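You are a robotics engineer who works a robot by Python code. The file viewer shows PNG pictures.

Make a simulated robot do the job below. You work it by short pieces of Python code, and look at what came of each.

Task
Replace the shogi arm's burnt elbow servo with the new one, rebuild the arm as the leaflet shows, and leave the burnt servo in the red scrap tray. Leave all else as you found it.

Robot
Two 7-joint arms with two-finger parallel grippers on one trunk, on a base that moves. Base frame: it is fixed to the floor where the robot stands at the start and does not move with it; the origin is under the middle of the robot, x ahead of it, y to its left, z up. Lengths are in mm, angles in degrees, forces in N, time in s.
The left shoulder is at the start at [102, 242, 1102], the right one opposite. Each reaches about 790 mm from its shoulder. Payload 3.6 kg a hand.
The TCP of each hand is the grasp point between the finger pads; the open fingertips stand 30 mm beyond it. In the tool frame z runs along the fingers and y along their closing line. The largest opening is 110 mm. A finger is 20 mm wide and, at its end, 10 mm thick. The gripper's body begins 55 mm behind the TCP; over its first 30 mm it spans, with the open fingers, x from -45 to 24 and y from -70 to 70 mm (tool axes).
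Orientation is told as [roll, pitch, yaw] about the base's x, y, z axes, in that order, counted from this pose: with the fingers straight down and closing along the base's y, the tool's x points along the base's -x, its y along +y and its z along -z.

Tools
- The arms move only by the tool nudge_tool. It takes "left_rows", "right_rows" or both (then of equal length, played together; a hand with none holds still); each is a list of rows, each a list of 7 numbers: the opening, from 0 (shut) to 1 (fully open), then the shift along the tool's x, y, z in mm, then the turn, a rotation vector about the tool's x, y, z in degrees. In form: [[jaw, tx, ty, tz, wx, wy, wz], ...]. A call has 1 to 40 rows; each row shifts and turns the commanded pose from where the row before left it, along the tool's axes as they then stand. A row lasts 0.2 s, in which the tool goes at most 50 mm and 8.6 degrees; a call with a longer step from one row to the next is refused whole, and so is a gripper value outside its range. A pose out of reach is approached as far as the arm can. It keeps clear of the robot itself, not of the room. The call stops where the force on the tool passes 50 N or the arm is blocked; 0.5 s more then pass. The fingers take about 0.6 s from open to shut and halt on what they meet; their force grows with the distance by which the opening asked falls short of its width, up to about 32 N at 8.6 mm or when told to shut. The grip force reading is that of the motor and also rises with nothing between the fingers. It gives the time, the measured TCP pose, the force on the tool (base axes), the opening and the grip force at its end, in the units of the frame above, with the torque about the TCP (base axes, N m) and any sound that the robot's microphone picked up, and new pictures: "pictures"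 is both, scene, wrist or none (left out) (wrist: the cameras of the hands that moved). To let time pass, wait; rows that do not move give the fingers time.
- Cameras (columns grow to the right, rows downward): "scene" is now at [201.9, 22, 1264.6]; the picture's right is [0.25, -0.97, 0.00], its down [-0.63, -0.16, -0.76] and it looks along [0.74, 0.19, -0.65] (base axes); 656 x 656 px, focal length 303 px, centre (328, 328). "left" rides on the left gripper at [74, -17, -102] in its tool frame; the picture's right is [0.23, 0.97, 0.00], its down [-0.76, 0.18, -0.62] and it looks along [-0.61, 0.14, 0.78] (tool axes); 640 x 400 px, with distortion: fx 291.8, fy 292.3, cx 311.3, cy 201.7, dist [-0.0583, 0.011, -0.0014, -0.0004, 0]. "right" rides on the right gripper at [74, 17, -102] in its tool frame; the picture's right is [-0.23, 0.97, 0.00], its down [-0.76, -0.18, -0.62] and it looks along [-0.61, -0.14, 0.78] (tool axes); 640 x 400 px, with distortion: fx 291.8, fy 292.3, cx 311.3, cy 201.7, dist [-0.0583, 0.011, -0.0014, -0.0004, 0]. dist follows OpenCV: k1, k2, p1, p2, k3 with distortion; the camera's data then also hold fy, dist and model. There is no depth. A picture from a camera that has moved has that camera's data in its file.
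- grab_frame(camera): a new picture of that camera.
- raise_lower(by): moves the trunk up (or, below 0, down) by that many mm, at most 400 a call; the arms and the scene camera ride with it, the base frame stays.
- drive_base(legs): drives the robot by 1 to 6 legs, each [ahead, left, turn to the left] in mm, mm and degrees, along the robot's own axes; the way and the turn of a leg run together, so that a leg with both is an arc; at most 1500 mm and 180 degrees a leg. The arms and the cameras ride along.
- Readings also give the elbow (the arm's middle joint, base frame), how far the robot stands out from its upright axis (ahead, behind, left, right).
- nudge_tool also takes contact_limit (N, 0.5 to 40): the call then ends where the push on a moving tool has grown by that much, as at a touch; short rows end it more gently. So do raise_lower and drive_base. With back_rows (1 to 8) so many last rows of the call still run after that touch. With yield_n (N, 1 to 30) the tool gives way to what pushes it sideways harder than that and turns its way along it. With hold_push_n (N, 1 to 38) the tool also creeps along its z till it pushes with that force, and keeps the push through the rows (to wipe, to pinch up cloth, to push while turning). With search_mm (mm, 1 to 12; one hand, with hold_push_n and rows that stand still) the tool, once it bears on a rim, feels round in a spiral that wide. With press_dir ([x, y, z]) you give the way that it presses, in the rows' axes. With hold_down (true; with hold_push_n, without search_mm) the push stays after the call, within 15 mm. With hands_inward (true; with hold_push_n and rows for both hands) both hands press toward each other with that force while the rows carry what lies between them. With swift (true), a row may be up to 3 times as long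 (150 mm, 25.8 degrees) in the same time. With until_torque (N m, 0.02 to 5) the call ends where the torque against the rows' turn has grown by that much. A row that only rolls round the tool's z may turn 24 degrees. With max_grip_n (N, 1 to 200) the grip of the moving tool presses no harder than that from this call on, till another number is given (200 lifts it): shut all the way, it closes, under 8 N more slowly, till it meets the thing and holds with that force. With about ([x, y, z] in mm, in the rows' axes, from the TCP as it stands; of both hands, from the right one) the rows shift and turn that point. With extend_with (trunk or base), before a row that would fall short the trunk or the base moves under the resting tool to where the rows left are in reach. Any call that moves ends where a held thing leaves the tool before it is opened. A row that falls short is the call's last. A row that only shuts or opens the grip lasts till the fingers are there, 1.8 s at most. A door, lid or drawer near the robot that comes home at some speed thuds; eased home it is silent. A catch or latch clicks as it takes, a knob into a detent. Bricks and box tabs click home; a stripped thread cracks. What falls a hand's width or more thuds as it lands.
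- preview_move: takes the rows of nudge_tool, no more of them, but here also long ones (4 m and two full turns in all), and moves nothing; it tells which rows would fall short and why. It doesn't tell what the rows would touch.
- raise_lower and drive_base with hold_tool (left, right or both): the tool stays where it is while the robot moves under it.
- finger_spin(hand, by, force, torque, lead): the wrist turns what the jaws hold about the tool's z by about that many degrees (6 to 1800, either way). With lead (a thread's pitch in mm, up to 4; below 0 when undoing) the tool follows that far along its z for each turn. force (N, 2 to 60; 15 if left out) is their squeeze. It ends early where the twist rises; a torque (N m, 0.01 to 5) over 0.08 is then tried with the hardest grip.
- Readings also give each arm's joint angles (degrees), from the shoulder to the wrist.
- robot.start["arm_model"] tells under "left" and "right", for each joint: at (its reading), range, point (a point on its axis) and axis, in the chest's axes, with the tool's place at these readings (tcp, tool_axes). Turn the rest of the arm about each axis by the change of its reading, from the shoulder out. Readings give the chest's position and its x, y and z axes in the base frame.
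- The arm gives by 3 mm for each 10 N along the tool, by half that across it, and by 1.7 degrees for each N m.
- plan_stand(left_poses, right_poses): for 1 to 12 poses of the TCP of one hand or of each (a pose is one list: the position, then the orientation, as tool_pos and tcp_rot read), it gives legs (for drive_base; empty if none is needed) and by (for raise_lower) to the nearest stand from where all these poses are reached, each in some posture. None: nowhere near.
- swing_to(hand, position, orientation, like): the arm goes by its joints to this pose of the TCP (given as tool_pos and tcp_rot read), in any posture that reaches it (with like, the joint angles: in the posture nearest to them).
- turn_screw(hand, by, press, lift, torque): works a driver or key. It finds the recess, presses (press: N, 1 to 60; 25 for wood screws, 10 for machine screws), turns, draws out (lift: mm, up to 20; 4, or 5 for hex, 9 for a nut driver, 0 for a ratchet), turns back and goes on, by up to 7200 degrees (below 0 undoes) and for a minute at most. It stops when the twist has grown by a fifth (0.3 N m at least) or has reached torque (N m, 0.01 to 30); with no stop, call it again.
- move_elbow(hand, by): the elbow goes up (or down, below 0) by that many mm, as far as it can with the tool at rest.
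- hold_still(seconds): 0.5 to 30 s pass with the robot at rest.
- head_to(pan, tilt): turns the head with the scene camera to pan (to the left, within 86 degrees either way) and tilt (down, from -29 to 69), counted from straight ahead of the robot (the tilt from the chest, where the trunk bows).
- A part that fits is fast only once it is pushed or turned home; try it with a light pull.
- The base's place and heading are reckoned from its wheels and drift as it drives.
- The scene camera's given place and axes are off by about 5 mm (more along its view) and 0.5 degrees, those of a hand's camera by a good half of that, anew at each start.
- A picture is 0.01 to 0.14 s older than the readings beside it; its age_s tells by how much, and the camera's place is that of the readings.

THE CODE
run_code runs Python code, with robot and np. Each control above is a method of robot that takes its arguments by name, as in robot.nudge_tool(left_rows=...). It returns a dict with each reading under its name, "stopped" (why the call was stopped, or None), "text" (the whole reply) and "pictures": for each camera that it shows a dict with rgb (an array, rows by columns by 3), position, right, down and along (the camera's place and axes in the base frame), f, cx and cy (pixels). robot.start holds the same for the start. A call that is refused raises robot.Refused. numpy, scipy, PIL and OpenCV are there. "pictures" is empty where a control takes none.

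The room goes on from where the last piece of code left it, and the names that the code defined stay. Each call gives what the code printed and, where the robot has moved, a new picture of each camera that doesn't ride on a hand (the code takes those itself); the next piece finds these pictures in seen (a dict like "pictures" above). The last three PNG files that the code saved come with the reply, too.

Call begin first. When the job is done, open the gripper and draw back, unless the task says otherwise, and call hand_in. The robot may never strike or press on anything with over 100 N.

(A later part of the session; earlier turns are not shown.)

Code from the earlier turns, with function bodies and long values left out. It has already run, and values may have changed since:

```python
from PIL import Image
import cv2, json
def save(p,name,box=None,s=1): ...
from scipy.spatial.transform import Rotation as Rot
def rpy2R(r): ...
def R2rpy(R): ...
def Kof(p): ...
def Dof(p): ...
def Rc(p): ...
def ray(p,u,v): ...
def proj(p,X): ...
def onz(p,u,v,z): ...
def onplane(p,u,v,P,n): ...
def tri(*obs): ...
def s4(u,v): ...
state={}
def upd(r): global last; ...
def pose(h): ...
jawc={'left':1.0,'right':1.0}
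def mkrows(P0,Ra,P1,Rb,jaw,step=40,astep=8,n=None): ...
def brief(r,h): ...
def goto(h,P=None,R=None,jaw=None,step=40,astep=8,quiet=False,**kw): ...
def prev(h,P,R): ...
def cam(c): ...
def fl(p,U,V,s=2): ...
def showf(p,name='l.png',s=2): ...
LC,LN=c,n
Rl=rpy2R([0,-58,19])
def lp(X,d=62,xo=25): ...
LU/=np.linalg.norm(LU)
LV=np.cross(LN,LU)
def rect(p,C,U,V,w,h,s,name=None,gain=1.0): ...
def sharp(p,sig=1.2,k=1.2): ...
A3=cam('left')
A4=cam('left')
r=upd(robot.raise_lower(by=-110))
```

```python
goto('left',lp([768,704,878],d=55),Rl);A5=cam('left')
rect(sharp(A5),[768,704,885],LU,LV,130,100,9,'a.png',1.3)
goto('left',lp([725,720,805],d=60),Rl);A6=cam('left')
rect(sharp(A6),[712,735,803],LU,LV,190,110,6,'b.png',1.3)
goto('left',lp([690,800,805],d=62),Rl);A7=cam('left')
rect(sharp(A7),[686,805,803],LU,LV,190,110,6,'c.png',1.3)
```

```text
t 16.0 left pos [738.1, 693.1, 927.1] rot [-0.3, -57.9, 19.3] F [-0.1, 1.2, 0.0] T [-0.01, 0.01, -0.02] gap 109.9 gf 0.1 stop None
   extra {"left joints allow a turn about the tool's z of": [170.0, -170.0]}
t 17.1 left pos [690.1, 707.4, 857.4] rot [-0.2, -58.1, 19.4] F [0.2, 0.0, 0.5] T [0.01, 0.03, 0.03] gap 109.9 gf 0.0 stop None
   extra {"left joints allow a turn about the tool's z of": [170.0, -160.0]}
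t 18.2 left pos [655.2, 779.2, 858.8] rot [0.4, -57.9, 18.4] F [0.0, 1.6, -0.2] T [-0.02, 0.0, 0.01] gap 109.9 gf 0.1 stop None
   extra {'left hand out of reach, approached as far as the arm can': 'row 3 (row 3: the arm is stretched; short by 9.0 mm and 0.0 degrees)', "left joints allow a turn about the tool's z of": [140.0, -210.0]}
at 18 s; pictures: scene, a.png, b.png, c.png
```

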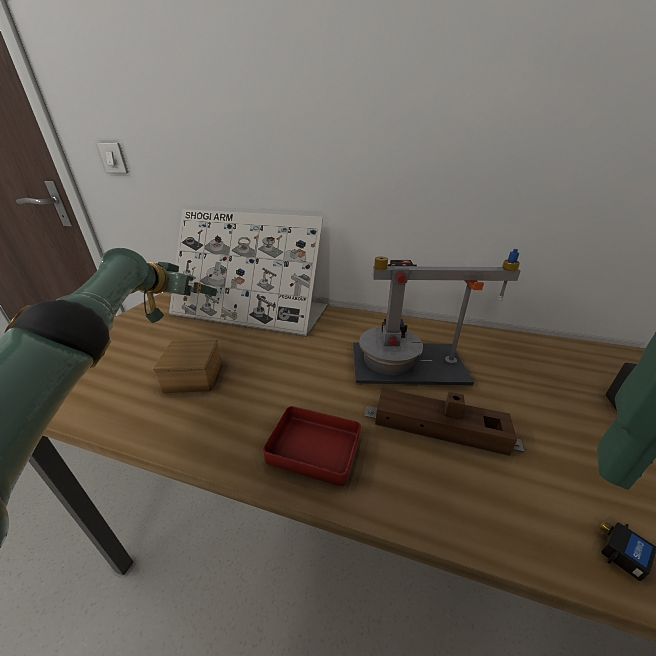

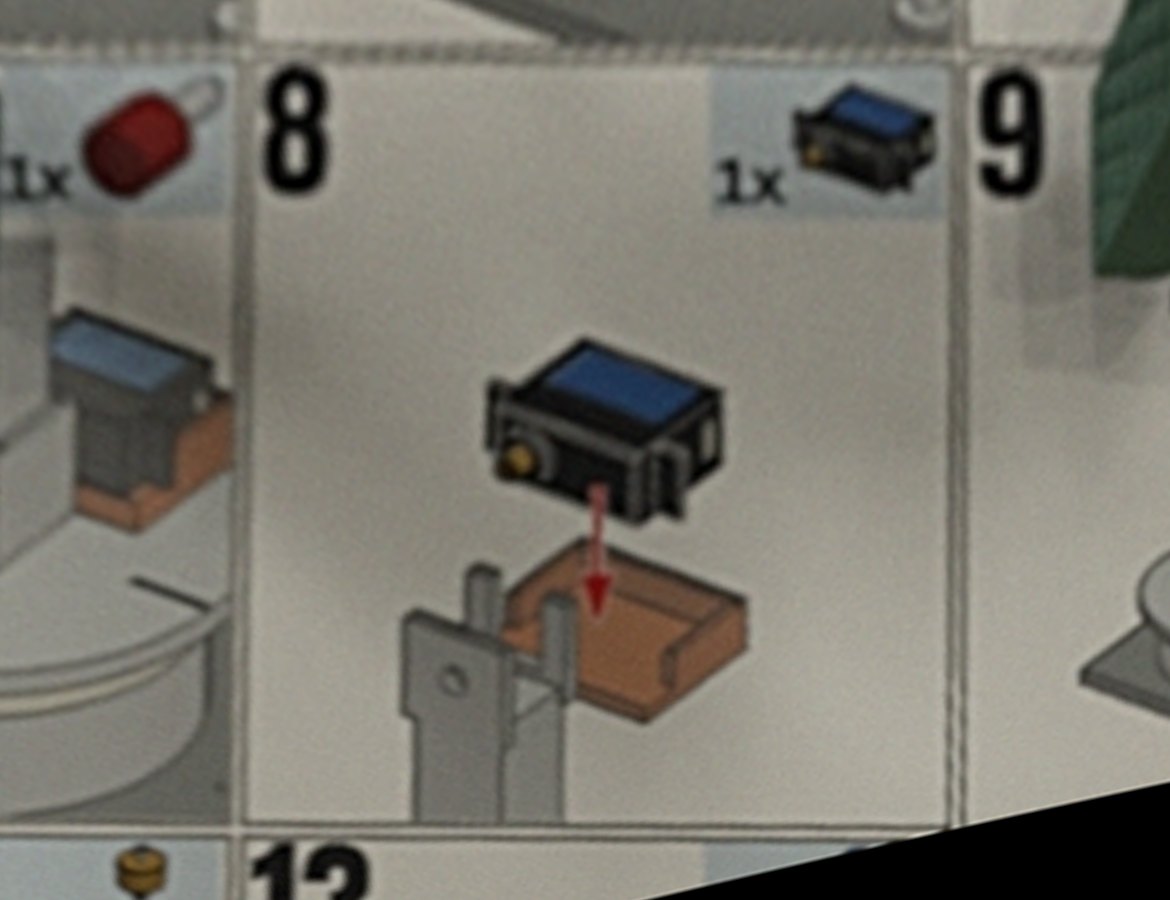

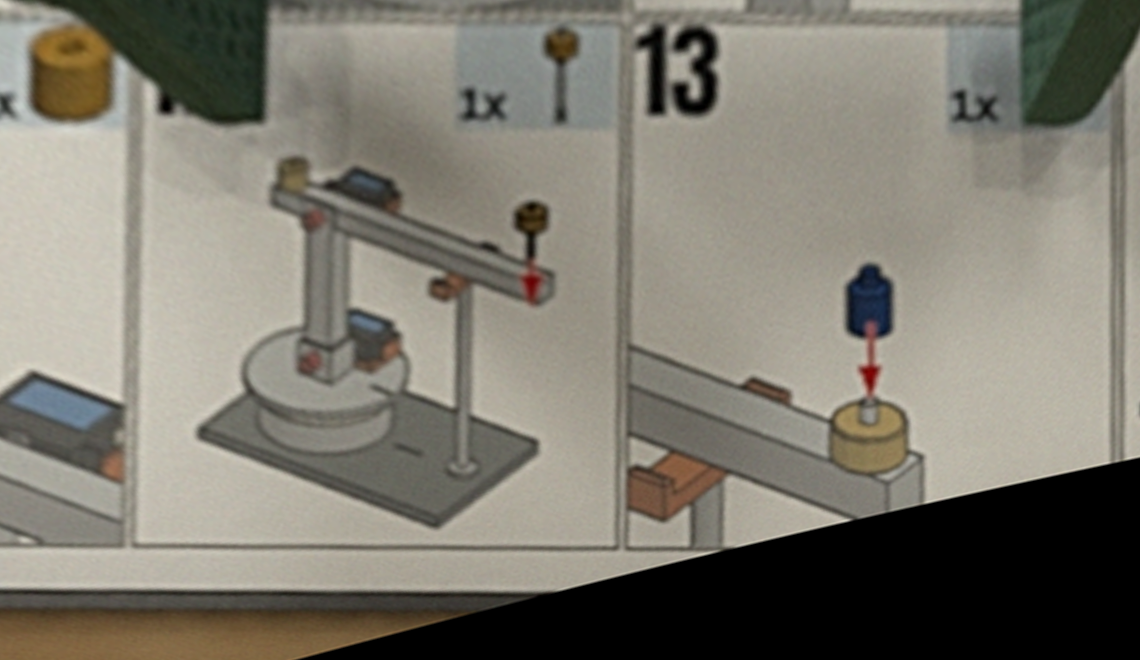

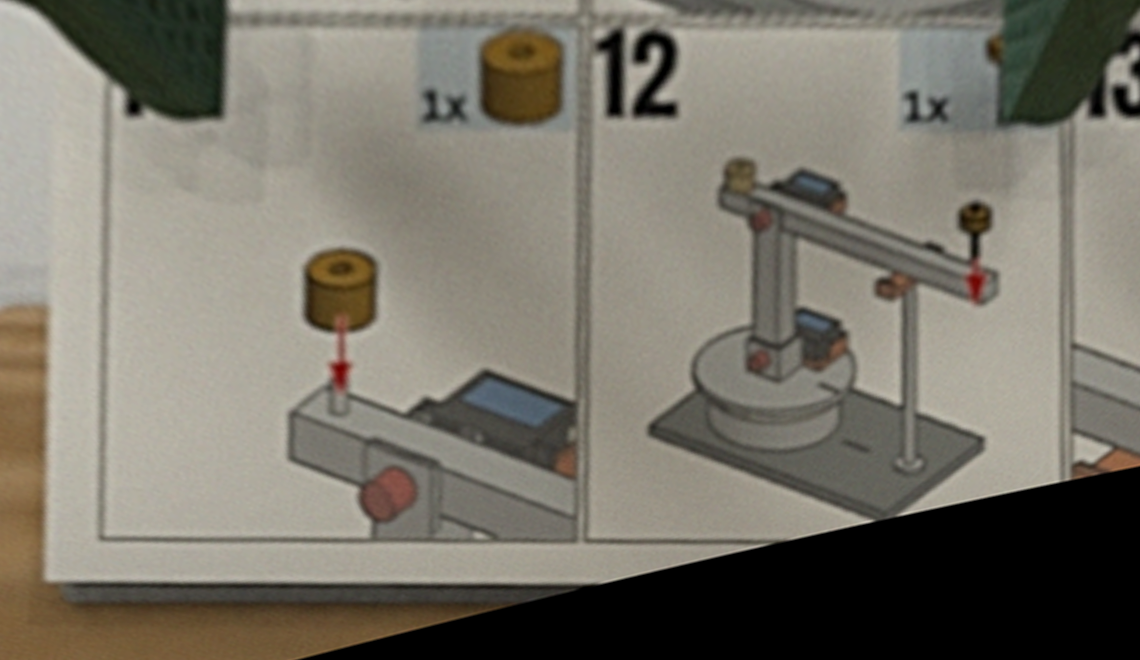

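```python
goto('left',[560,640,1000],Rl)
goto('left',[430,420,1060],[0,0,18])
r=upd(robot.raise_lower(by=110));print(r['text'])
r=upd(robot.head_to(pan=0,tilt=69))
prev('left',[330,420,1100],[0,30,40])
```

```text
t 20.1 left pos [559.6, 641.2, 1000.3] rot [0.3, -58.1, 18.8] F [-0.4, -0.7, -0.1] T [0.03, 0.0, -0.04] gap 109.9 gf 0.0 stop None
   extra {"left joints allow a turn about the tool's z of": [210.0, -190.0]}
t 22.2 left pos [444.8, 441.7, 1054.4] rot [-0.2, -6.2, 18.2] F [0.0, -0.1, 0.6] T [-0.01, 0.02, -0.01] gap 109.9 gf 0.1 stop None
   extra {'left hand out of reach, approached as far as the arm can': 'row 8 (row 8: joint 5 at its end (1 is at the shoulder); short by 27.0 mm and 6.0 degrees)', "left joints allow a turn about the tool's z of": [250.0, -100.0]}
t: 24.1
left_tool_pos: [444.9, 441.9, 1163.0]
left_tcp_rot: [0.0, -6.2, 18.2]
left_force: [-0.1, 0.3, -0.7]
left_torque: [-0.02, 0.0, -0.04]
left_finger_gap: 109.9
left_grip_force: 0.1
left_joint angles: [10.9, 133.2, 10.2, 94.4, 163.7, -105.0, 61.6]
left_elbow: [136.5, 464.7, 1321.0]
right_tool_pos: [408.7, -59.4, 1185.8]
right_tcp_rot: [0.0, 0.4, 0.1]
right_force: [0.1, -0.3, -1.3]
right_torque: [0.0, -0.02, 0.01]
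right_finger_gap: 109.8
right_grip_force: 0.1
right_joint angles: [145.2, 21.6, -91.0, 95.4, -92.5, 124.6, -146.4]
right_elbow: [326.1, -329.4, 1305.8]
trunk travel left (down, up): [-224.0, 539.0]
robot x, y, heading: [1.9, 1.1, 0.0]
stands out: [486.0, 276.0, 537.0, 388.0]
chest position: [83.0, 0.5, 1108.6]
chest axes: [[0.974, -0.0001, -0.2267], [0.0, 1.0, -0.0002], [0.2267, 0.0002, 0.974]]
head pan, tilt: [35.1, 30.0]
left hand would fall short: row 1, 2, 3, 4, 5, 6 (row 1: joint 5 at its end (1 is at the shoulder); short by 11.0 mm and 4.0 degrees; another posture of the arm reaches the last pose; with extend_with the robot looks for a place from which the rows are in reach)
at 26 s; pictures: scene
```

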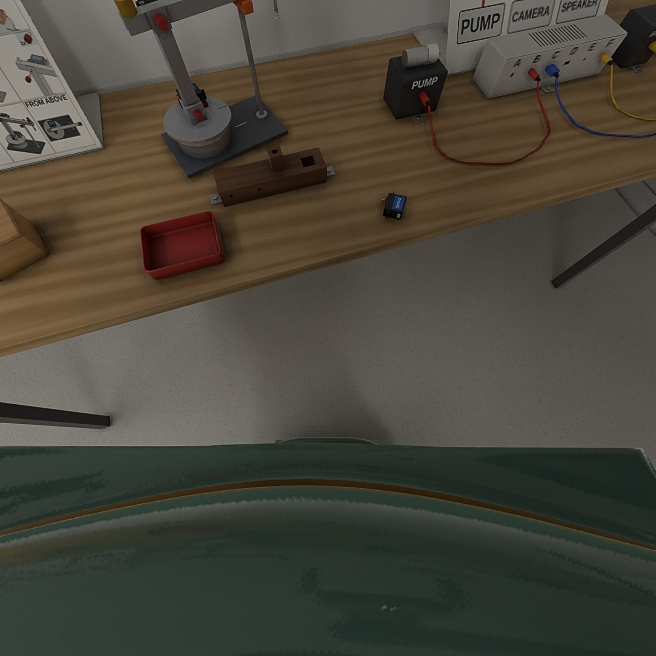

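```python
print(robot.plan_stand(left_poses=[[790,260,1020,0,0,33],[520,260,830,0,0,18],[830,290,1020,0,0,123]],right_poses=[[830,150,1020,0,0,33],[590,-130,800,0,0,0],[620,150,800,0,0,18]])['text'])
for rp in ([0,40,0],[0,0,120],[0,0,-150],[0,20,90],[0,20,-120]):
    print(rp);prev('right',[430,-250,1120],rp)
```

```text
legs: [[300.0, 75.0, 0.0]]
by: 100.0
[0, 40, 0]
right hand would fall short: row 4, 5, 6 (row 4: joint 7 at its end (1 is at the shoulder); short by 17.0 mm and 4.0 degrees; another posture of the arm reaches the last pose; with extend_with the robot looks for a place from which the rows are in reach)
[0, 0, 120]
right hand would fall short: row 4, 5, 6, 7, 8, 9, 10, 11, 12, 13, 14, 15, 16 (row 4: joint 7 at its end (1 is at the shoulder); short by 8.0 mm and 6.0 degrees; another posture of the arm reaches the last pose; with extend_with the robot looks for a place from which the rows are in reach)
[0, 0, -150]
every row is in reach
[0, 20, 90]
right hand would fall short: row 3, 4, 5, 6, 7, 8, 9, 10, 11, 12 (row 3: joint 7 at its end (1 is at the shoulder); short by 5.0 mm and 2.0 degrees; another posture of the arm reaches the last pose; with extend_with the robot looks for a place from which the rows are in reach)
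[0, 20, -120]
every row is in reach
at 26 s; pictures: scene
```

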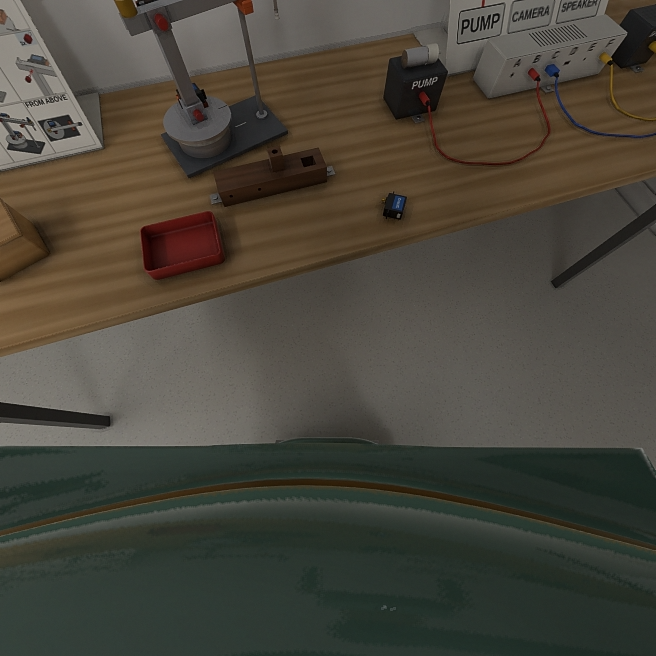

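```python
from scipy.optimize import least_squares
AM=robot.start['arm_model']
def fk(h,q,chest=None):
    m=AM[h];R=np.eye(3);t=np.zeros(3);pts=[]
    for i in range(7):
        p=np.array(m['point'][i]);a=np.array(m['axis'][i]);a=a/np.linalg.norm(a)
        pts.append(R@p+t)
        Ri=Rot.from_rotvec(a*np.radians(q[i]-m['at'][i])).as_matrix()
        t=R@(p-Ri@p)+t;R=R@Ri
    P=R@np.array(m['tcp'])+t;Rt=R@np.array(m['tool_axes']).T
    cp,cR=chest if chest else (np.array(state['chest position']),np.array(state['chest axes']).T)
    return cR@P+cp,cR@Rt,np.array(pts)@cR.T+cp
for h in ('left','right'):
    P,R,pts=fk(h,state[h+'_joint angles']);print(P,R2rpy(R),pts[3],state[h+'_tool_pos'],state[h+'_elbow'])
goto('right',[480,-130,1100],[0,0,-90])
goto('right',[480,-130,1050],[0,-5,-175])
B=cam('right');showf(B)
print(state['right_joint angles'])
```

```text
[ 443.89  443.07 1163.54] [ 0.03 -6.26 18.18] [ 138.03  466.5  1320.82] [443.8, 442.6, 1163.1] [135.5, 467.1, 1324.8]
[ 407.73  -60.68 1185.19] [ 0.02  0.14 -0.04] [ 324.47 -329.09 1306.26] [406.2, -61.7, 1185.6] [326.1, -329.4, 1305.8]
t 29.1 right pos [479.6, -129.2, 1101.0] rot [0.1, 0.2, -89.9] F [0.1, -0.1, 0.2] T [0.01, -0.03, 0.01] gap 109.8 gf 0.1 stop None
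   extra {"right joints allow a turn about the tool's z of": [260.0, -110.0]}
t 31.8 right pos [482.6, -130.0, 1049.6] rot [0.1, -5.1, -175.4] F [0.3, -0.9, 0.6] T [0.02, 0.02, 0.01] gap 109.8 gf 0.2 stop None
   extra {"right joints allow a turn about the tool's z of": [170.0, -190.0]}
[123.4, 32.2, -92.3, 99.3, -108.7, 121.3, 21.9]
at 32 s; pictures: scene, l.png
```

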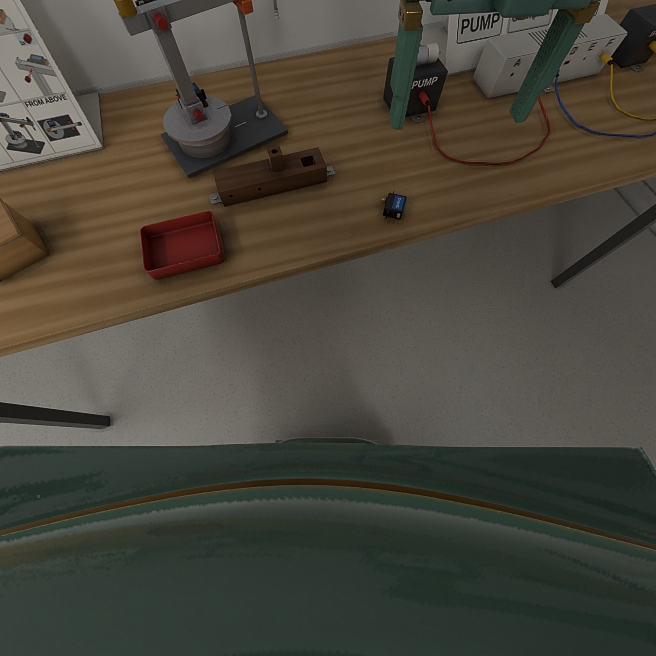

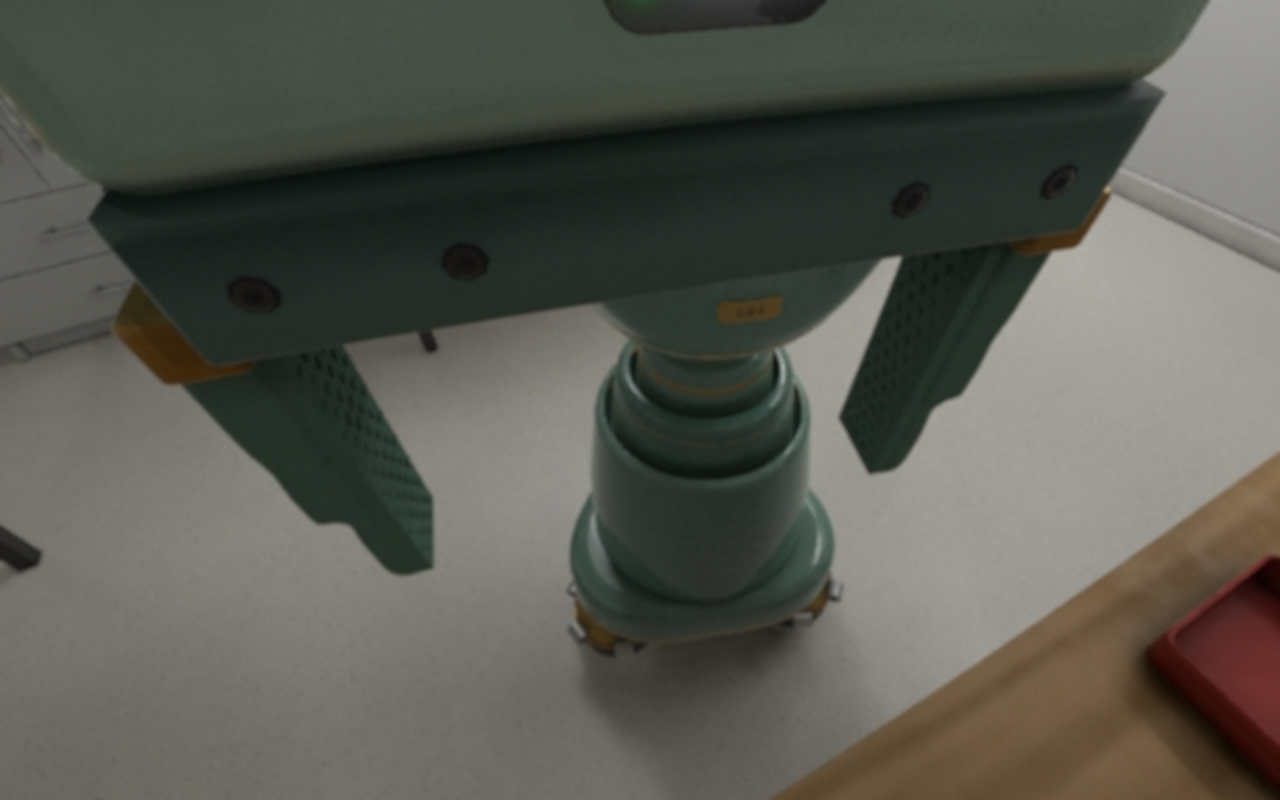

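```python
def axisdist(p,u,v,c=(0,0)):
    o,d=ray(p,u,v);t=-((o[:2]-c)@d[:2])/(d[:2]@d[:2]);X=o+t*d;return X,np.linalg.norm(X[:2]-c)
for a in [(596,415),(810,410),(614,385),(793,380),(636,350),(773,350),(571,550),(834,545),(600,303),(878,262)]: print(a,axisdist(*fl(B,*a)))
for a,z in [((705,476),600),((705,447),650),((705,412),750),((705,357),850)]: print(a,onz(*fl(B,*a),z))
goto('right',[480,-130,1100],[0,0,-90])
goto('right',[500,-100,1150],[0,-20,10])
goto('left',[520,400,1130],[0,-25,0])
Lp=cam('left');Rp=cam('right');showf(Lp,'l.png');showf(Rp,'r.png')
r=upd(robot.head_to(pan=20,tilt=25));S3=r['pictures']['scene']
```

```text
(596, 415) (array([   4.9 , -158.7 ,  524.18]), np.float64(158.77953279727038))
(810, 410) (array([ 71.35, 129.9 , 554.22]), np.float64(148.20346130765617))
(614, 385) (array([  -2.91, -128.55,  572.1 ]), np.float64(128.58170205358596))
(793, 380) (array([ 51.04, 106.06, 595.64]), np.float64(117.70293489768434))
(636, 350) (array([ -7.71, -94.74, 627.39]), np.float64(95.05450096990704))
(773, 350) (array([ 32.63,  78.9 , 636.72]), np.float64(85.37799727955723))
(571, 550) (array([  42.04, -235.  ,  224.  ]), np.float64(238.73094407289963))
(834, 545) (array([148.15, 187.76, 307.69]), np.float64(239.16953001210817))
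(600, 303) (array([  -1.52, -135.02,  715.07]), np.float64(135.02682218020988))
(878, 262) (array([ 94.75, 151.97, 803.08]), np.float64(179.0855138472595))
(705, 476) [186.48 -41.13 600.  ]
(705, 447) [184.   -42.61 650.  ]
(705, 412) [221.61 -54.39 750.  ]
(705, 357) [255.17 -65.29 850.  ]
t 34.4 right pos [478.3, -131.5, 1101.7] rot [0.1, -0.3, -89.6] F [0.4, 0.1, -0.1] T [0.02, -0.02, 0.03] gap 109.8 gf 0.1 stop None
   extra {"right joints allow a turn about the tool's z of": [260.0, -110.0]}
t 37.4 right pos [500.4, -97.8, 1149.2] rot [-0.1, -20.2, 10.1] F [0.0, 0.2, 0.0] T [-0.03, 0.01, -0.01] gap 109.8 gf 0.2 stop None
   extra {"right joints allow a turn about the tool's z of": [350.0, -20.0]}
t 38.7 left pos [519.0, 400.0, 1129.2] rot [0.0, -24.7, 0.2] F [0.8, -1.1, -0.1] T [-0.02, 0.03, 0.04] gap 109.9 gf 0.1 stop None
   extra {"left joints allow a turn about the tool's z of": [240.0, -150.0]}
at 40 s; pictures: scene, l.png, r.png
```

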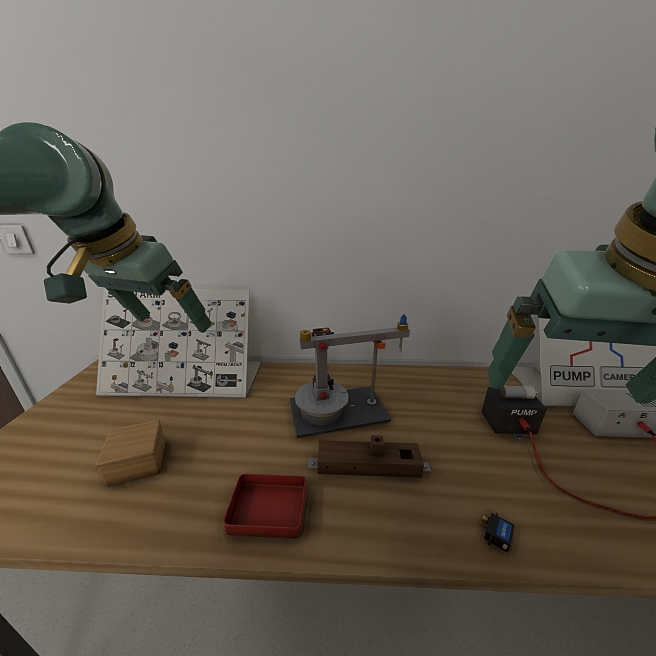

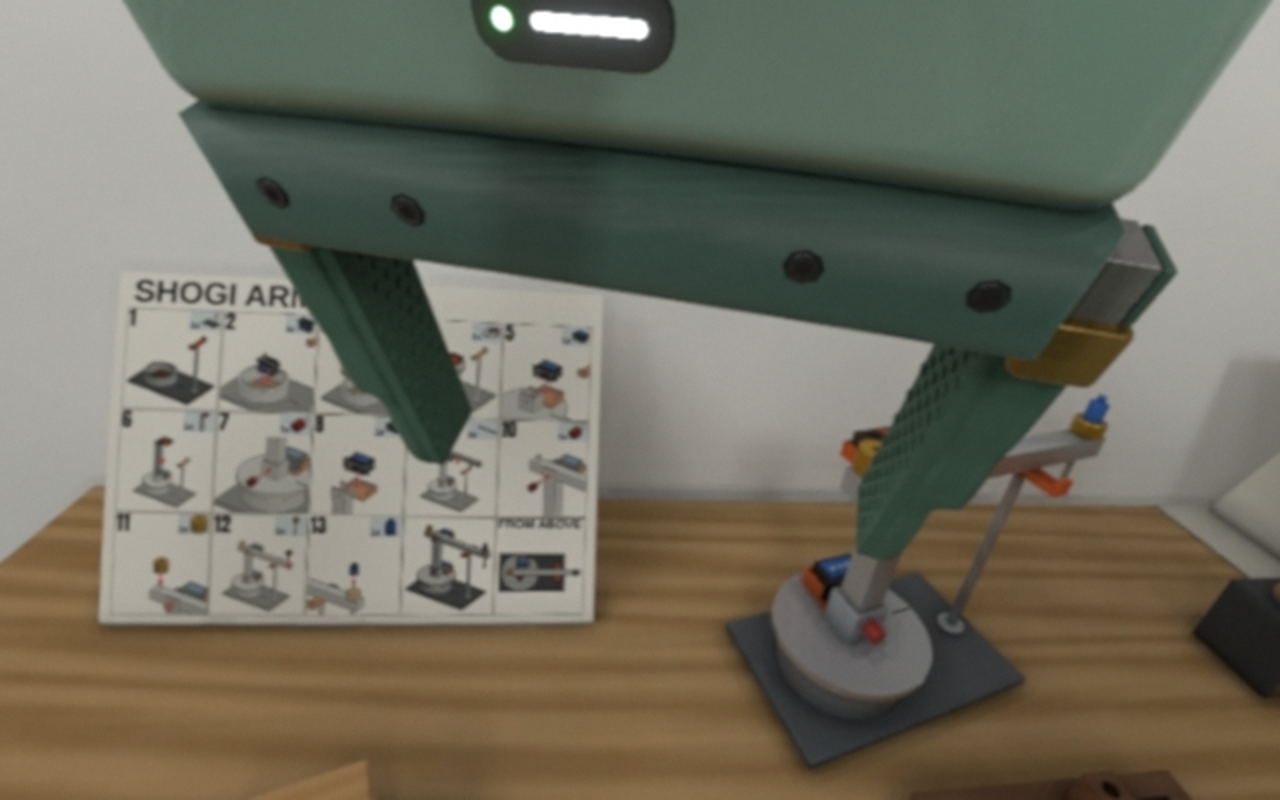

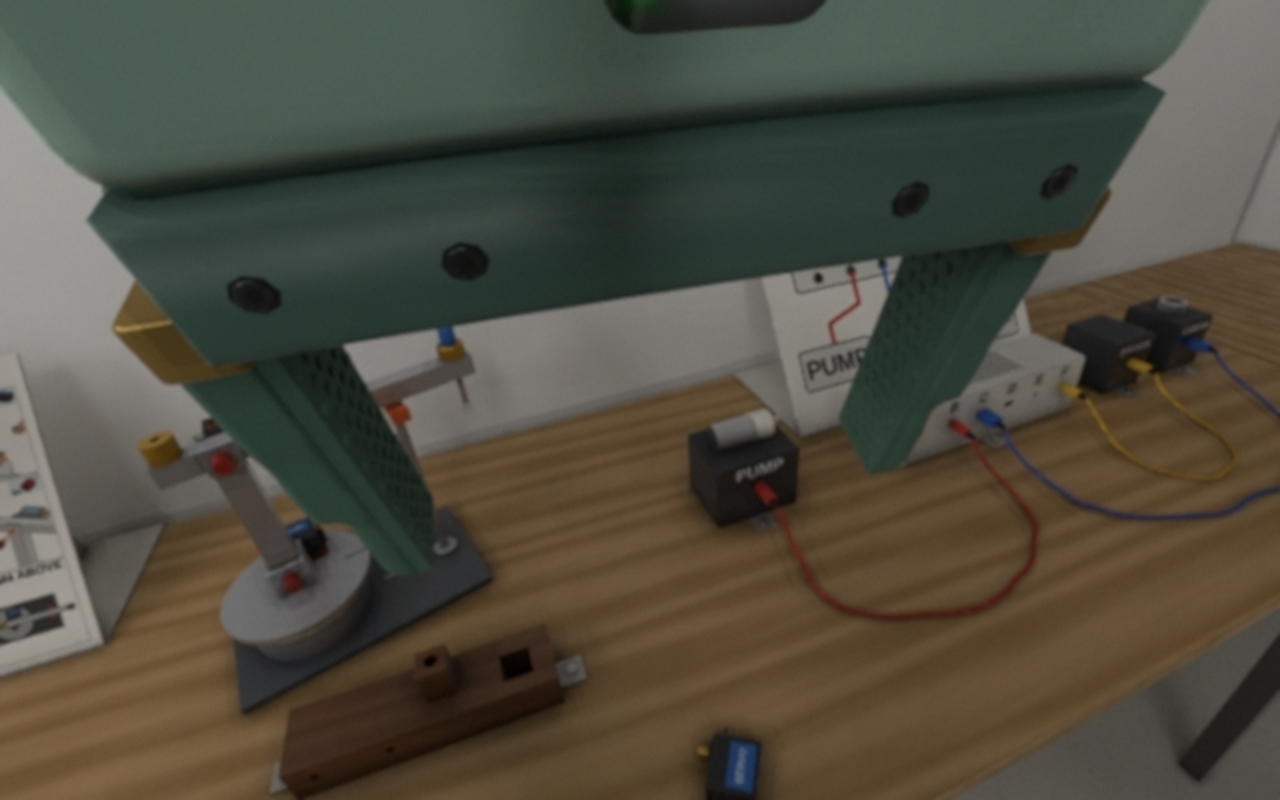

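```python
print('cw top',tri(fl(Rp,157,441),s4(361,226),(S3,306,333)))
print('pin',tri(fl(Rp,223,464),s4(441,287),(S3,323.5,347)))
print('pin low',tri(fl(Rp,292,583),s4(460,492),fl(Lp,874,631)))
print('cap',tri(s4(777,135),fl(Lp,1100,397),(S3,404,315)))
print('nozzle head',tri(s4(772,185),fl(Lp,1088,426),fl(Rp,450,349)))
print('nozzle tip',tri(s4(764,295),fl(Rp,466,402)))
c1=tri(s4(368,654),fl(Lp,810,765),fl(Rp,244,710));c2=tri(s4(727,570),fl(Lp,1023,677),fl(Rp,491,578));c3=tri(s4(329,517),fl(Lp,727,625))
print(c1,c2,c3)
d=c2[0]-c1[0];print(np.degrees(np.arctan2(d[1],d[0]))+90,np.linalg.norm(d))
print('jig holes',tri(s4(490,747),fl(Rp,314,776)),tri(s4(594,744),fl(Rp,391,749)))
print('servo shaft',tri(s4(1053,868),fl(Rp,703,751)),'label',tri(s4(1118,895),fl(Rp,741,765)))
```

```text
cw top (array([762.31, 290.19, 997.26]), [1.92, 3.17, 1.37])
pin (array([761.39, 247.93, 969.68]), [0.75, 1.95, 1.26])
pin low (array([761.08, 247.45, 836.94]), [3.74, 1.08, 3.15])
cap (array([ 897.55,   92.33, 1015.72]), [2.87, 2.55, 0.64])
nozzle head (array([893.05,  92.93, 988.54]), [2.88, 1.05, 1.85])
nozzle tip (array([887.87,  90.66, 927.62]), [2.16, 2.16])
(array([683.92, 283.57, 766.68]), [1.68, 4.24, 3.0]) (array([813.66,  89.29, 767.  ]), [0.56, 3.69, 4.15]) (array([795.03, 357.95, 774.63]), [0.65, 0.65])
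33.7360217238584 233.62381215733856
jig holes (array([616.38, 184.69, 780.01]), [1.17, 1.17]) (array([634.58, 131.72, 777.73]), [1.05, 1.05])
servo shaft (array([ 619.92, -108.3 ,  768.55]), [0.27, 0.27]) label (array([ 601.43, -134.29,  780.7 ]), [0.23, 0.23])
at 40 s; pictures: none, as the robot has not moved
```

```python
RNG=np.array(AM['left']['range'],float)
def chestat(x,y,hd,cx=83.0,cz=1108.6,bow=13.1):
    Rz=Rot.from_euler('z',hd,degrees=True).as_matrix()
    return (np.array([x,y,0])+Rz@np.array([cx,0,cz]),Rz@Rot.from_euler('y',bow,degrees=True).as_matrix())
def ik(h,P,R,q0,chest=None,w=0.01,qref=None):
    R=np.array(R,float)
    if R.shape==(3,):R=rpy2R(R)
    mid=RNG.mean(1);half=(RNG[:,1]-RNG[:,0])/2
    def f(q):
        p,r,_=fk(h,q,chest)
        reg=(w*100*((q-mid)/half)**3) if qref is None else w*(q-qref)
        return np.r_[p-P,3*Rot.from_matrix(R.T@r).as_rotvec(degrees=True),reg]
    s=least_squares(f,np.clip(q0,RNG[:,0]+.5,RNG[:,1]-.5),bounds=(RNG[:,0],RNG[:,1]),max_nfev=60)
    return s.x,np.linalg.norm(s.fun[:6])
def iks(h,P,R,chest=None,n=14,show=True):
    rs=np.random.RandomState(0);out=[]
    for i in range(n):
        q,e=ik(h,P,R,rs.uniform(RNG[:,0],RNG[:,1]),chest)
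        if e<1.5 and not any(np.abs(q-o).max()<20 for o in out): out.append(q)
    if show:
        for q in out: print('  ',np.round(q),'margin',round(np.minimum(q-RNG[:,0],RNG[:,1]-q).min()),'elbow',np.round(fk(h,q,chest)[2][3]))
    return out
ch=chestat(230,50,15)
import time;t0=time.time()
print('L servo');iks('left',[820,270,1000],[0,0,33.7],ch)
print('L jig');iks('left',[600,180,800],[0,0,18],ch)
print('R forearm');iks('right',[825,195,1000],[0,0,123.7],ch)
print('R forearm b');iks('right',[825,195,1000],[0,0,-56.3],ch)
print(time.time()-t0, state['left_joint angles'],state['right_joint angles'])
```

```text
L servo
   [ 119.    6. -105.   54. -104.  108. -151.] margin 21 elbow [ 557.  392. 1184.]
L jig
   [ 103.   16. -112.  114. -123.   83. -101.] margin 30 elbow [ 548.  445. 1094.]
   [  91.   19. -100.  114.  104.  -99.  131.] margin 30 elbow [ 533.  458. 1036.]
   [  56.   14.  -64.  114.  164.  154. -162.] margin 0 elbow [465. 414. 886.]
R forearm
   [ 118.    1. -101.   52. -107.  110.   85.] margin 24 elbow [ 677.  -54. 1178.]
   [ 93.  -8. -43.  52. 154. 164.  41.] margin 0 elbow [ 670.  -19. 1072.]
   [ 107.    0.  -77.   52.  131. -128.  -12.] margin 23 elbow [ 685.  -51. 1131.]
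R forearm b
   [ 118.    0. -102.   52. -107.  110.  -94.] margin 23 elbow [ 677.  -53. 1179.]
   [ 114.    1.  -94.   52.  139. -116.  161.] margin 11 elbow [ 681.  -55. 1163.]
   [  94.   -7.  -45.   52.  158.  161. -136.] margin 3 elbow [ 672.  -21. 1074.]
   [  93.   -7.  -44.   52.  122. -162. -172.] margin 0 elbow [ 671.  -21. 1074.]
13.624409198760986 [-0.3, 122.9, 26.1, 102.4, 136.3, -82.4, 50.0] [142.5, 30.1, -97.8, 102.3, -104.0, 103.1, -150.8]
at 40 s; pictures: none, as the robot has not moved
```

```python
def rod(a,th):
    K=np.array([[0,-a[2],a[1]],[a[2],0,-a[0]],[-a[1],a[0],0]]);return np.eye(3)+np.sin(th)*K+(1-np.cos(th))*K@K
AMn={h:dict(p=np.array(AM[h]['point']),a=np.array(AM[h]['axis'])/np.linalg.norm(AM[h]['axis'],axis=1)[:,None],at=np.array(AM[h]['at']),tcp=np.array(AM[h]['tcp']),ax=Rot.from_matrix(np.array(AM[h]['tool_axes']).T).as_matrix()) for h in AM}
def fk(h,q,chest=None):
    m=AMn[h];R=np.eye(3);t=np.zeros(3);pts=[];dq=np.radians(np.array(q)-m['at'])
    for i in range(7):
        p=m['p'][i];pts.append(R@p+t);Ri=rod(m['a'][i],dq[i]);t=R@(p-Ri@p)+t;R=R@Ri
    cp,cR=chest if chest else (np.array(state['chest position']),np.array(state['chest axes']).T)
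    return cR@(R@m['tcp']+t)+cp,cR@R@m['ax'],np.array(pts)@cR.T+cp
goto('right',[560,-150,1000],[0,0,-60])
goto('right',[590,-155,860],[0,0,-117])
N1=cam('right');showf(N1,'r.png')
print(state['right_joint angles'])
```

```text
t 42.5 right pos [559.4, -151.2, 999.7] rot [-0.2, 0.2, -60.1] F [0.3, 0.1, 0.6] T [0.01, -0.01, 0.01] gap 109.8 gf 0.0 stop None
   extra {"right joints allow a turn about the tool's z of": [300.0, -70.0]}
t 44.6 right pos [591.3, -155.8, 860.0] rot [0.2, 0.2, -116.9] F [-0.9, -0.4, 0.5] T [0.03, -0.03, -0.02] gap 109.8 gf 0.0 stop None
   extra {"right joints allow a turn about the tool's z of": [230.0, -130.0]}
[104.8, 27.5, -101.9, 79.9, -115.4, 94.5, -39.5]
at 45 s; pictures: scene, r.png
```

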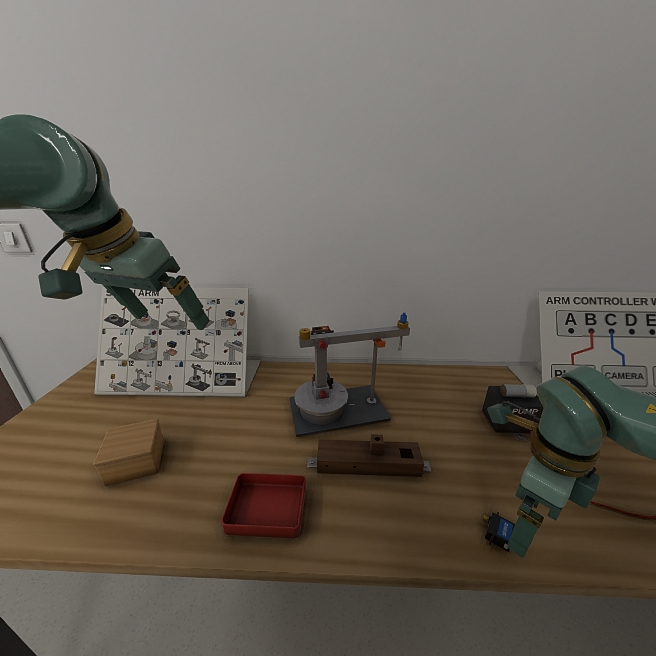

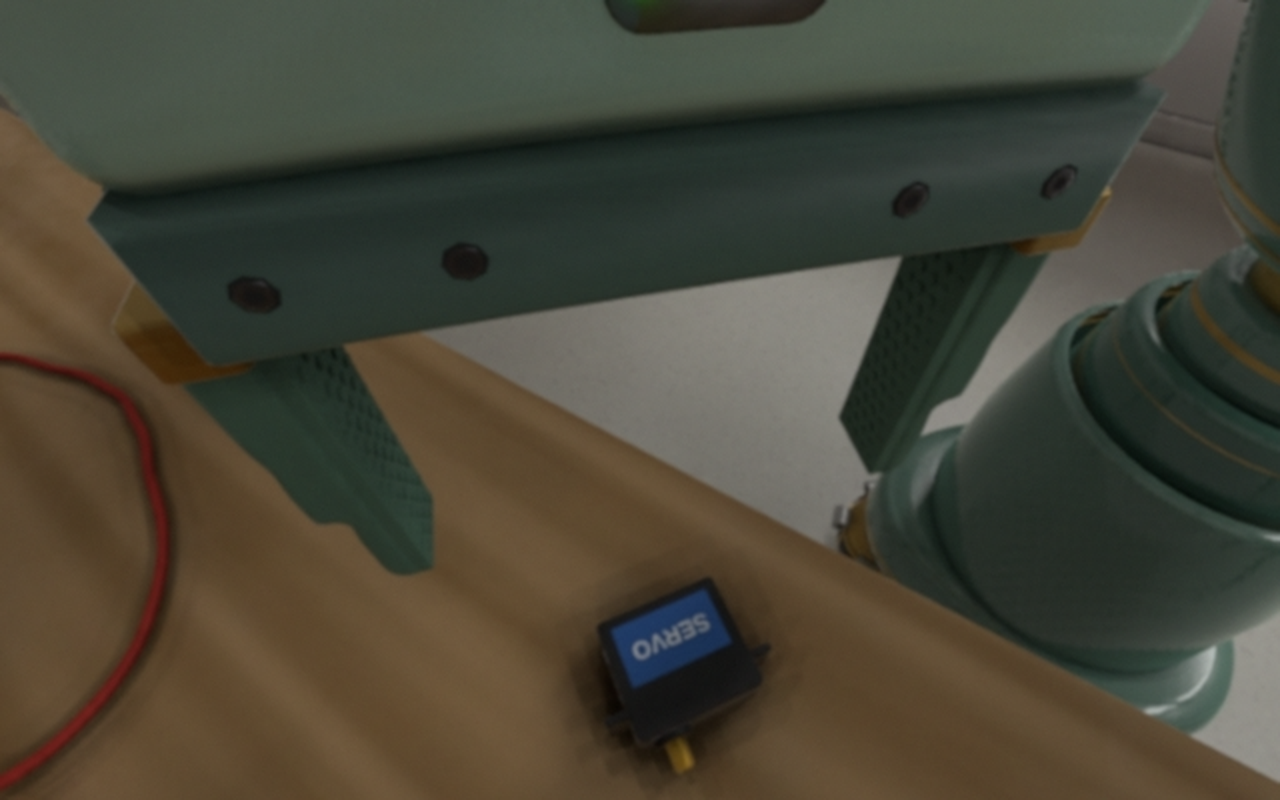

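```python
def snap(h):
    r=upd(robot.hold_still(seconds=0.5));p=cam(h);p['tcp']=pose(h);p['hand']=h;return p
def lookpose(X,rp,loc): 
    R=rpy2R(rp);return np.array(X,float)-R@np.array(loc,float),R
XS=np.array([601,-134,781.])
NV=[]
for rp,loc in [([0,0,-104],[0,0,50]),([0,0,-104],[35,0,60]),([0,0,-160],[5,15,55]),([0,0,-200],[10,-10,70]),([0,-20,-130],[20,-15,75]),([0,0,-60],[0,10,55]),([0,0,-10],[20,-10,55]),([0,-20,-10],[10,0,100])]:
    goto('right',*lookpose(XS,rp,loc),quiet=True);NV.append(snap('right'))
ims=[]
for p in NV:
    u,v=proj(p,XS);u=int(u);v=int(v)
    ims.append(np.array(Image.fromarray(p['rgb']).crop((u-70,v-70,u+70,v+70)).resize((350,350),Image.LANCZOS)))
Image.fromarray(np.vstack([np.hstack(ims[:4]),np.hstack(ims[4:])])).save('a.png')
```

```text
at 61 s; pictures: scene, a.png
```

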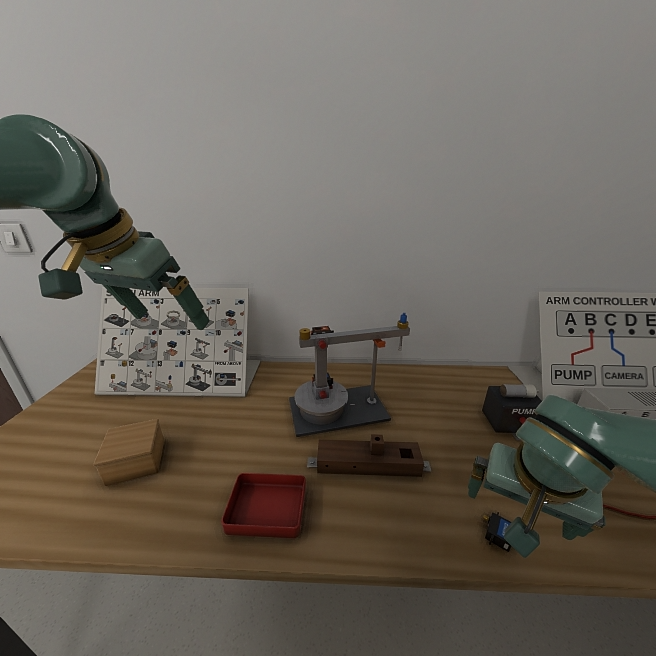

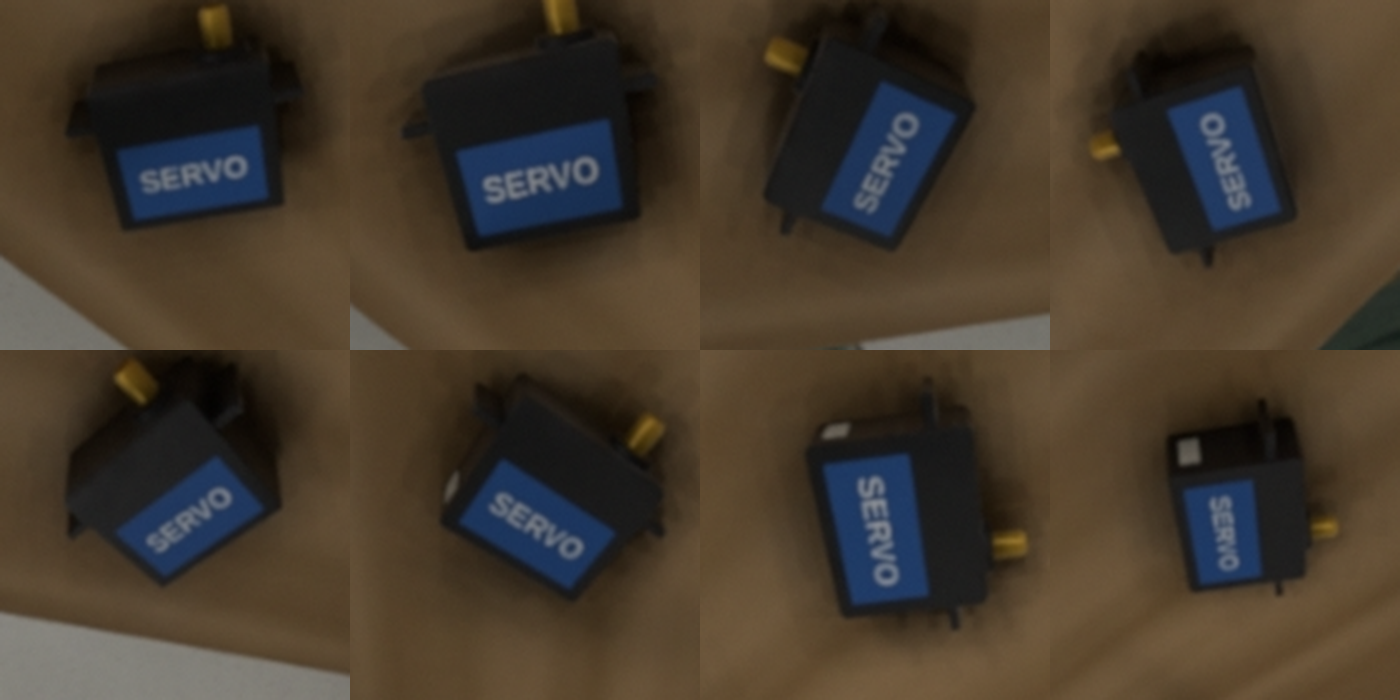

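```python
from scipy import ndimage as ndi
def label_edge(p,X,rad=70):
    u,v=proj(p,X);u=int(u);v=int(v);x0=max(0,u-rad);y0=max(0,v-rad)
    a=p['rgb'][y0:v+rad,x0:u+rad].astype('f4');s=4
    a=cv2.resize(a,None,fx=s,fy=s,interpolation=cv2.INTER_CUBIC)
    b=cv2.GaussianBlur(a[...,2]-a[...,0],(0,0),2)
    hi=np.percentile(b[b>25],70);m=(b>hi/2).astype('u1')
    cs,_=cv2.findContours(m,cv2.RETR_EXTERNAL,cv2.CHAIN_APPROX_NONE);c=max(cs,key=cv2.contourArea)[:,0,:].astype(float)
    c=(c+.5)/s-.5+[x0,y0];return c[::6]
def mount0(p):
    P,R=p['tcp'];return R.T@(p['position']-P),Rc(p)@R
M0={}
M0['right']=(np.mean([mount0(p)[0] for p in NV],0),Rot.from_matrix(np.mean([mount0(p)[1] for p in NV],0)).as_matrix());print(M0['right'])
CAL={'left':np.zeros(6),'right':np.zeros(6)}
def cal(p,c=None):
    h=p['hand'];c=CAL[h] if c is None else c
    q=dict(p);P,R=p['tcp'];t,M=M0[h]
    q['position']=P+R@(t+c[:3]);Rn=Rot.from_rotvec(c[3:6],degrees=True).as_matrix()@M@R.T
    q['right'],q['down'],q['along']=Rn;return q
def rays(p,uv):
    n=cv2.undistortPoints(np.array(uv,float)[:,None,:],Kof(p),Dof(p))[:,0,:]
    return np.c_[n,np.ones(len(n))]@Rc(p)
def labres(p,E,x):
    d=rays(p,E);o=p['position'];X=o+d*((x[2]-o[2])/d[:,2])[:,None]
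    c,s=np.cos(np.radians(x[3])),np.sin(np.radians(x[3]));D=X[:,:2]-x[:2]
    a=D@[c,s];b=D@[-s,c];return np.maximum(np.abs(a)-x[4]/2,np.abs(b)-x[5]/2)
EN=[label_edge(p,XS) for p in NV]
def f(x): return np.concatenate([labres(cal(p,x[6:]),E,x)*.3 for p,E in zip(NV,EN)]+[x[6:9]/3*.3,x[9:]/.3*.3])
s=least_squares(f,np.r_[XS,-104,20,35,np.zeros(6)],loss='soft_l1',f_scale=.2);print(s.x)
for p,E in zip(NV,EN): print(np.sqrt(np.mean(labres(cal(p,s.x[6:]),E,s.x)**2)).round(2),end=' ')
CAL['right']=s.x[6:].copy();LAB=s.x[:6].copy()
th=np.radians(LAB[3]);ex=np.array([np.cos(th),np.sin(th),0]);ey=np.array([-np.sin(th),np.cos(th),0])
def grid(im,s,w,h,step=10,name='a.png'):
    im=im.copy()
    for k in np.arange(-(w//2//step)*step,w/2+1e-6,step):
        x=int(round((k+w/2)*s));cv2.line(im,(x,0),(x,10),(255,255,0),1);cv2.putText(im,'%d'%k,(x-8,24),0,.4,(255,255,0))
        for j in np.arange(-(h//2//step)*step,h/2+1e-6,step):
            y=int(round((h/2-j)*s));cv2.drawMarker(im,(x,y),(0,255,255),0,5)
    for j in np.arange(-(h//2//step)*step,h/2+1e-6,step):
        y=int(round((h/2-j)*s));cv2.putText(im,'%d'%j,(2,y+4),0,.4,(255,255,0))
    if name:Image.fromarray(im).save(name)
    return im
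ims=[grid(rect(cal(NV[i]),LAB[:3],-ey,ex,80,80,8,gain=2.0),8,80,80,name=None) for i in (1,6)]
Image.fromarray(np.hstack(ims)).save('a.png')
```

```text
(array([  74.1 ,   17.4 , -102.83]), array([[-0.23,  0.97,  0.  ],
       [-0.76, -0.18, -0.62],
       [-0.61, -0.14,  0.78]]))
[ 602.17 -134.98  784.12 -106.25   17.87   31.66   -1.68   -1.84   -0.18    0.04   -0.09   -0.04]
0.59 0.26 0.24 0.49 0.21 0.75 0.3 0.25
at 61 s; pictures: a.png
```

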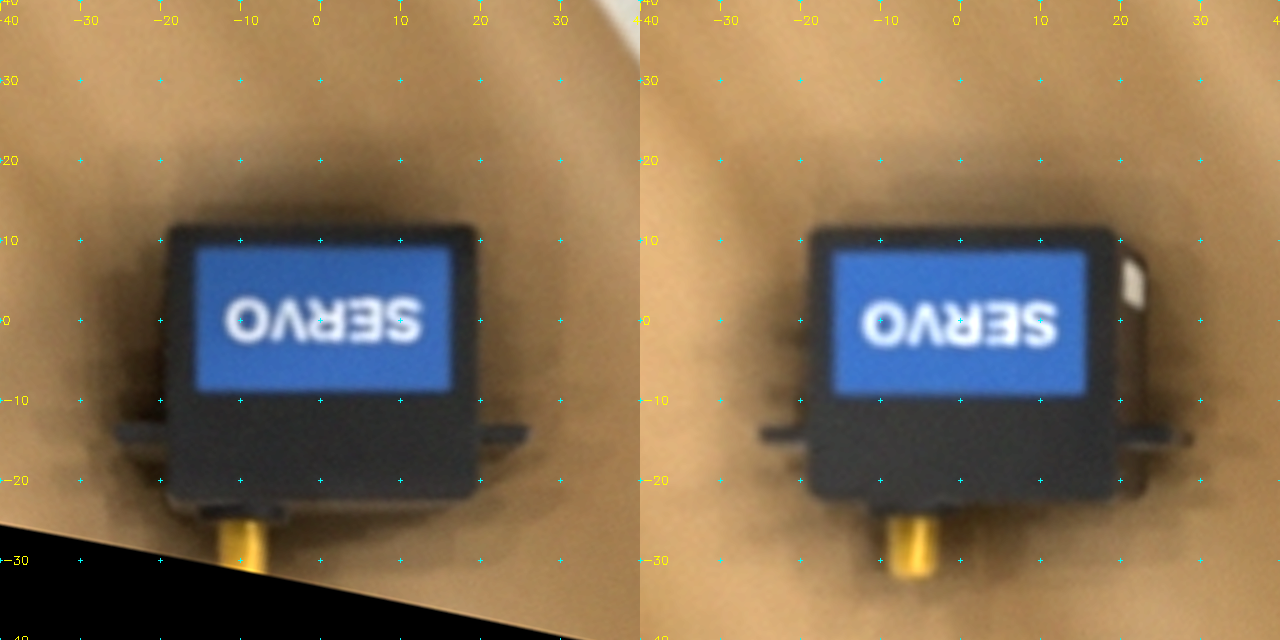

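```python
def jaw(h,v,n=1,**kw):
    jawc[h]=v;r=upd(robot.nudge_tool(**{h+'_rows':[[float(v),0,0,0,0,0,0]]*n},**kw));brief(r,h);return r
def fine(h,P,R,tol=0.4,it=3,**kw):
    for i in range(it):
        r=goto(h,P,R,quiet=True,**kw)
        if r['stopped']:break
        r=upd(robot.hold_still(seconds=0.5))
        Rr=np.array(R,float);Rr=rpy2R(Rr) if Rr.shape==(3,) else Rr
        if np.linalg.norm(pose(h)[0]-P)<tol and Rot.from_matrix(pose(h)[1].T@Rr).magnitude()<np.radians(.25):break
    brief(r,h);return r
goto('right',[602.2,-135,860],[0,0,-106.2],jaw=0.6)
fine('right',[602.2,-135,830],[0,0,-106.2])
goto('right',[602.2,-135,800],[0,0,-106.2],contact_limit=6)
r=upd(robot.hold_still(seconds=0.5));brief(r,'right')
G=snap('right');showf(G,'r.png')
```

```text
t 64.2 right pos [601.2, -134.0, 858.2] rot [0.0, -0.2, -106.3] F [0.1, -0.3, 0.2] T [-0.01, -0.03, -0.01] gap 66.3 gf 0.1 stop None
   extra {"right joints allow a turn about the tool's z of": [240.0, -120.0]}
t 67.3 right pos [603.0, -135.6, 829.1] rot [0.2, 0.3, -106.1] F [-0.4, 0.3, 0.1] T [-0.01, -0.01, 0.03] gap 66.3 gf 0.1 stop None
   extra {'left_mean force': [-0.3, -0.59, -0.02], 'right_mean force': [-0.12, 0.09, 0.22]}
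t 69.0 right pos [602.8, -135.6, 800.6] rot [0.2, 0.3, -106.1] F [0.3, 0.6, -1.0] T [0.02, -0.03, -0.01] gap 66.3 gf 0.0 stop None
   extra {"right joints allow a turn about the tool's z of": [240.0, -120.0]}
t 69.5 right pos [602.4, -135.9, 801.0] rot [0.2, 0.3, -106.1] F [0.9, -0.3, 0.2] T [0.0, 0.01, -0.02] gap 66.3 gf 0.2 stop None
   extra {'left_mean force': [-0.19, 0.07, 0.03], 'right_mean force': [-0.19, 0.29, -0.2]}
at 70 s; pictures: scene, r.png
```

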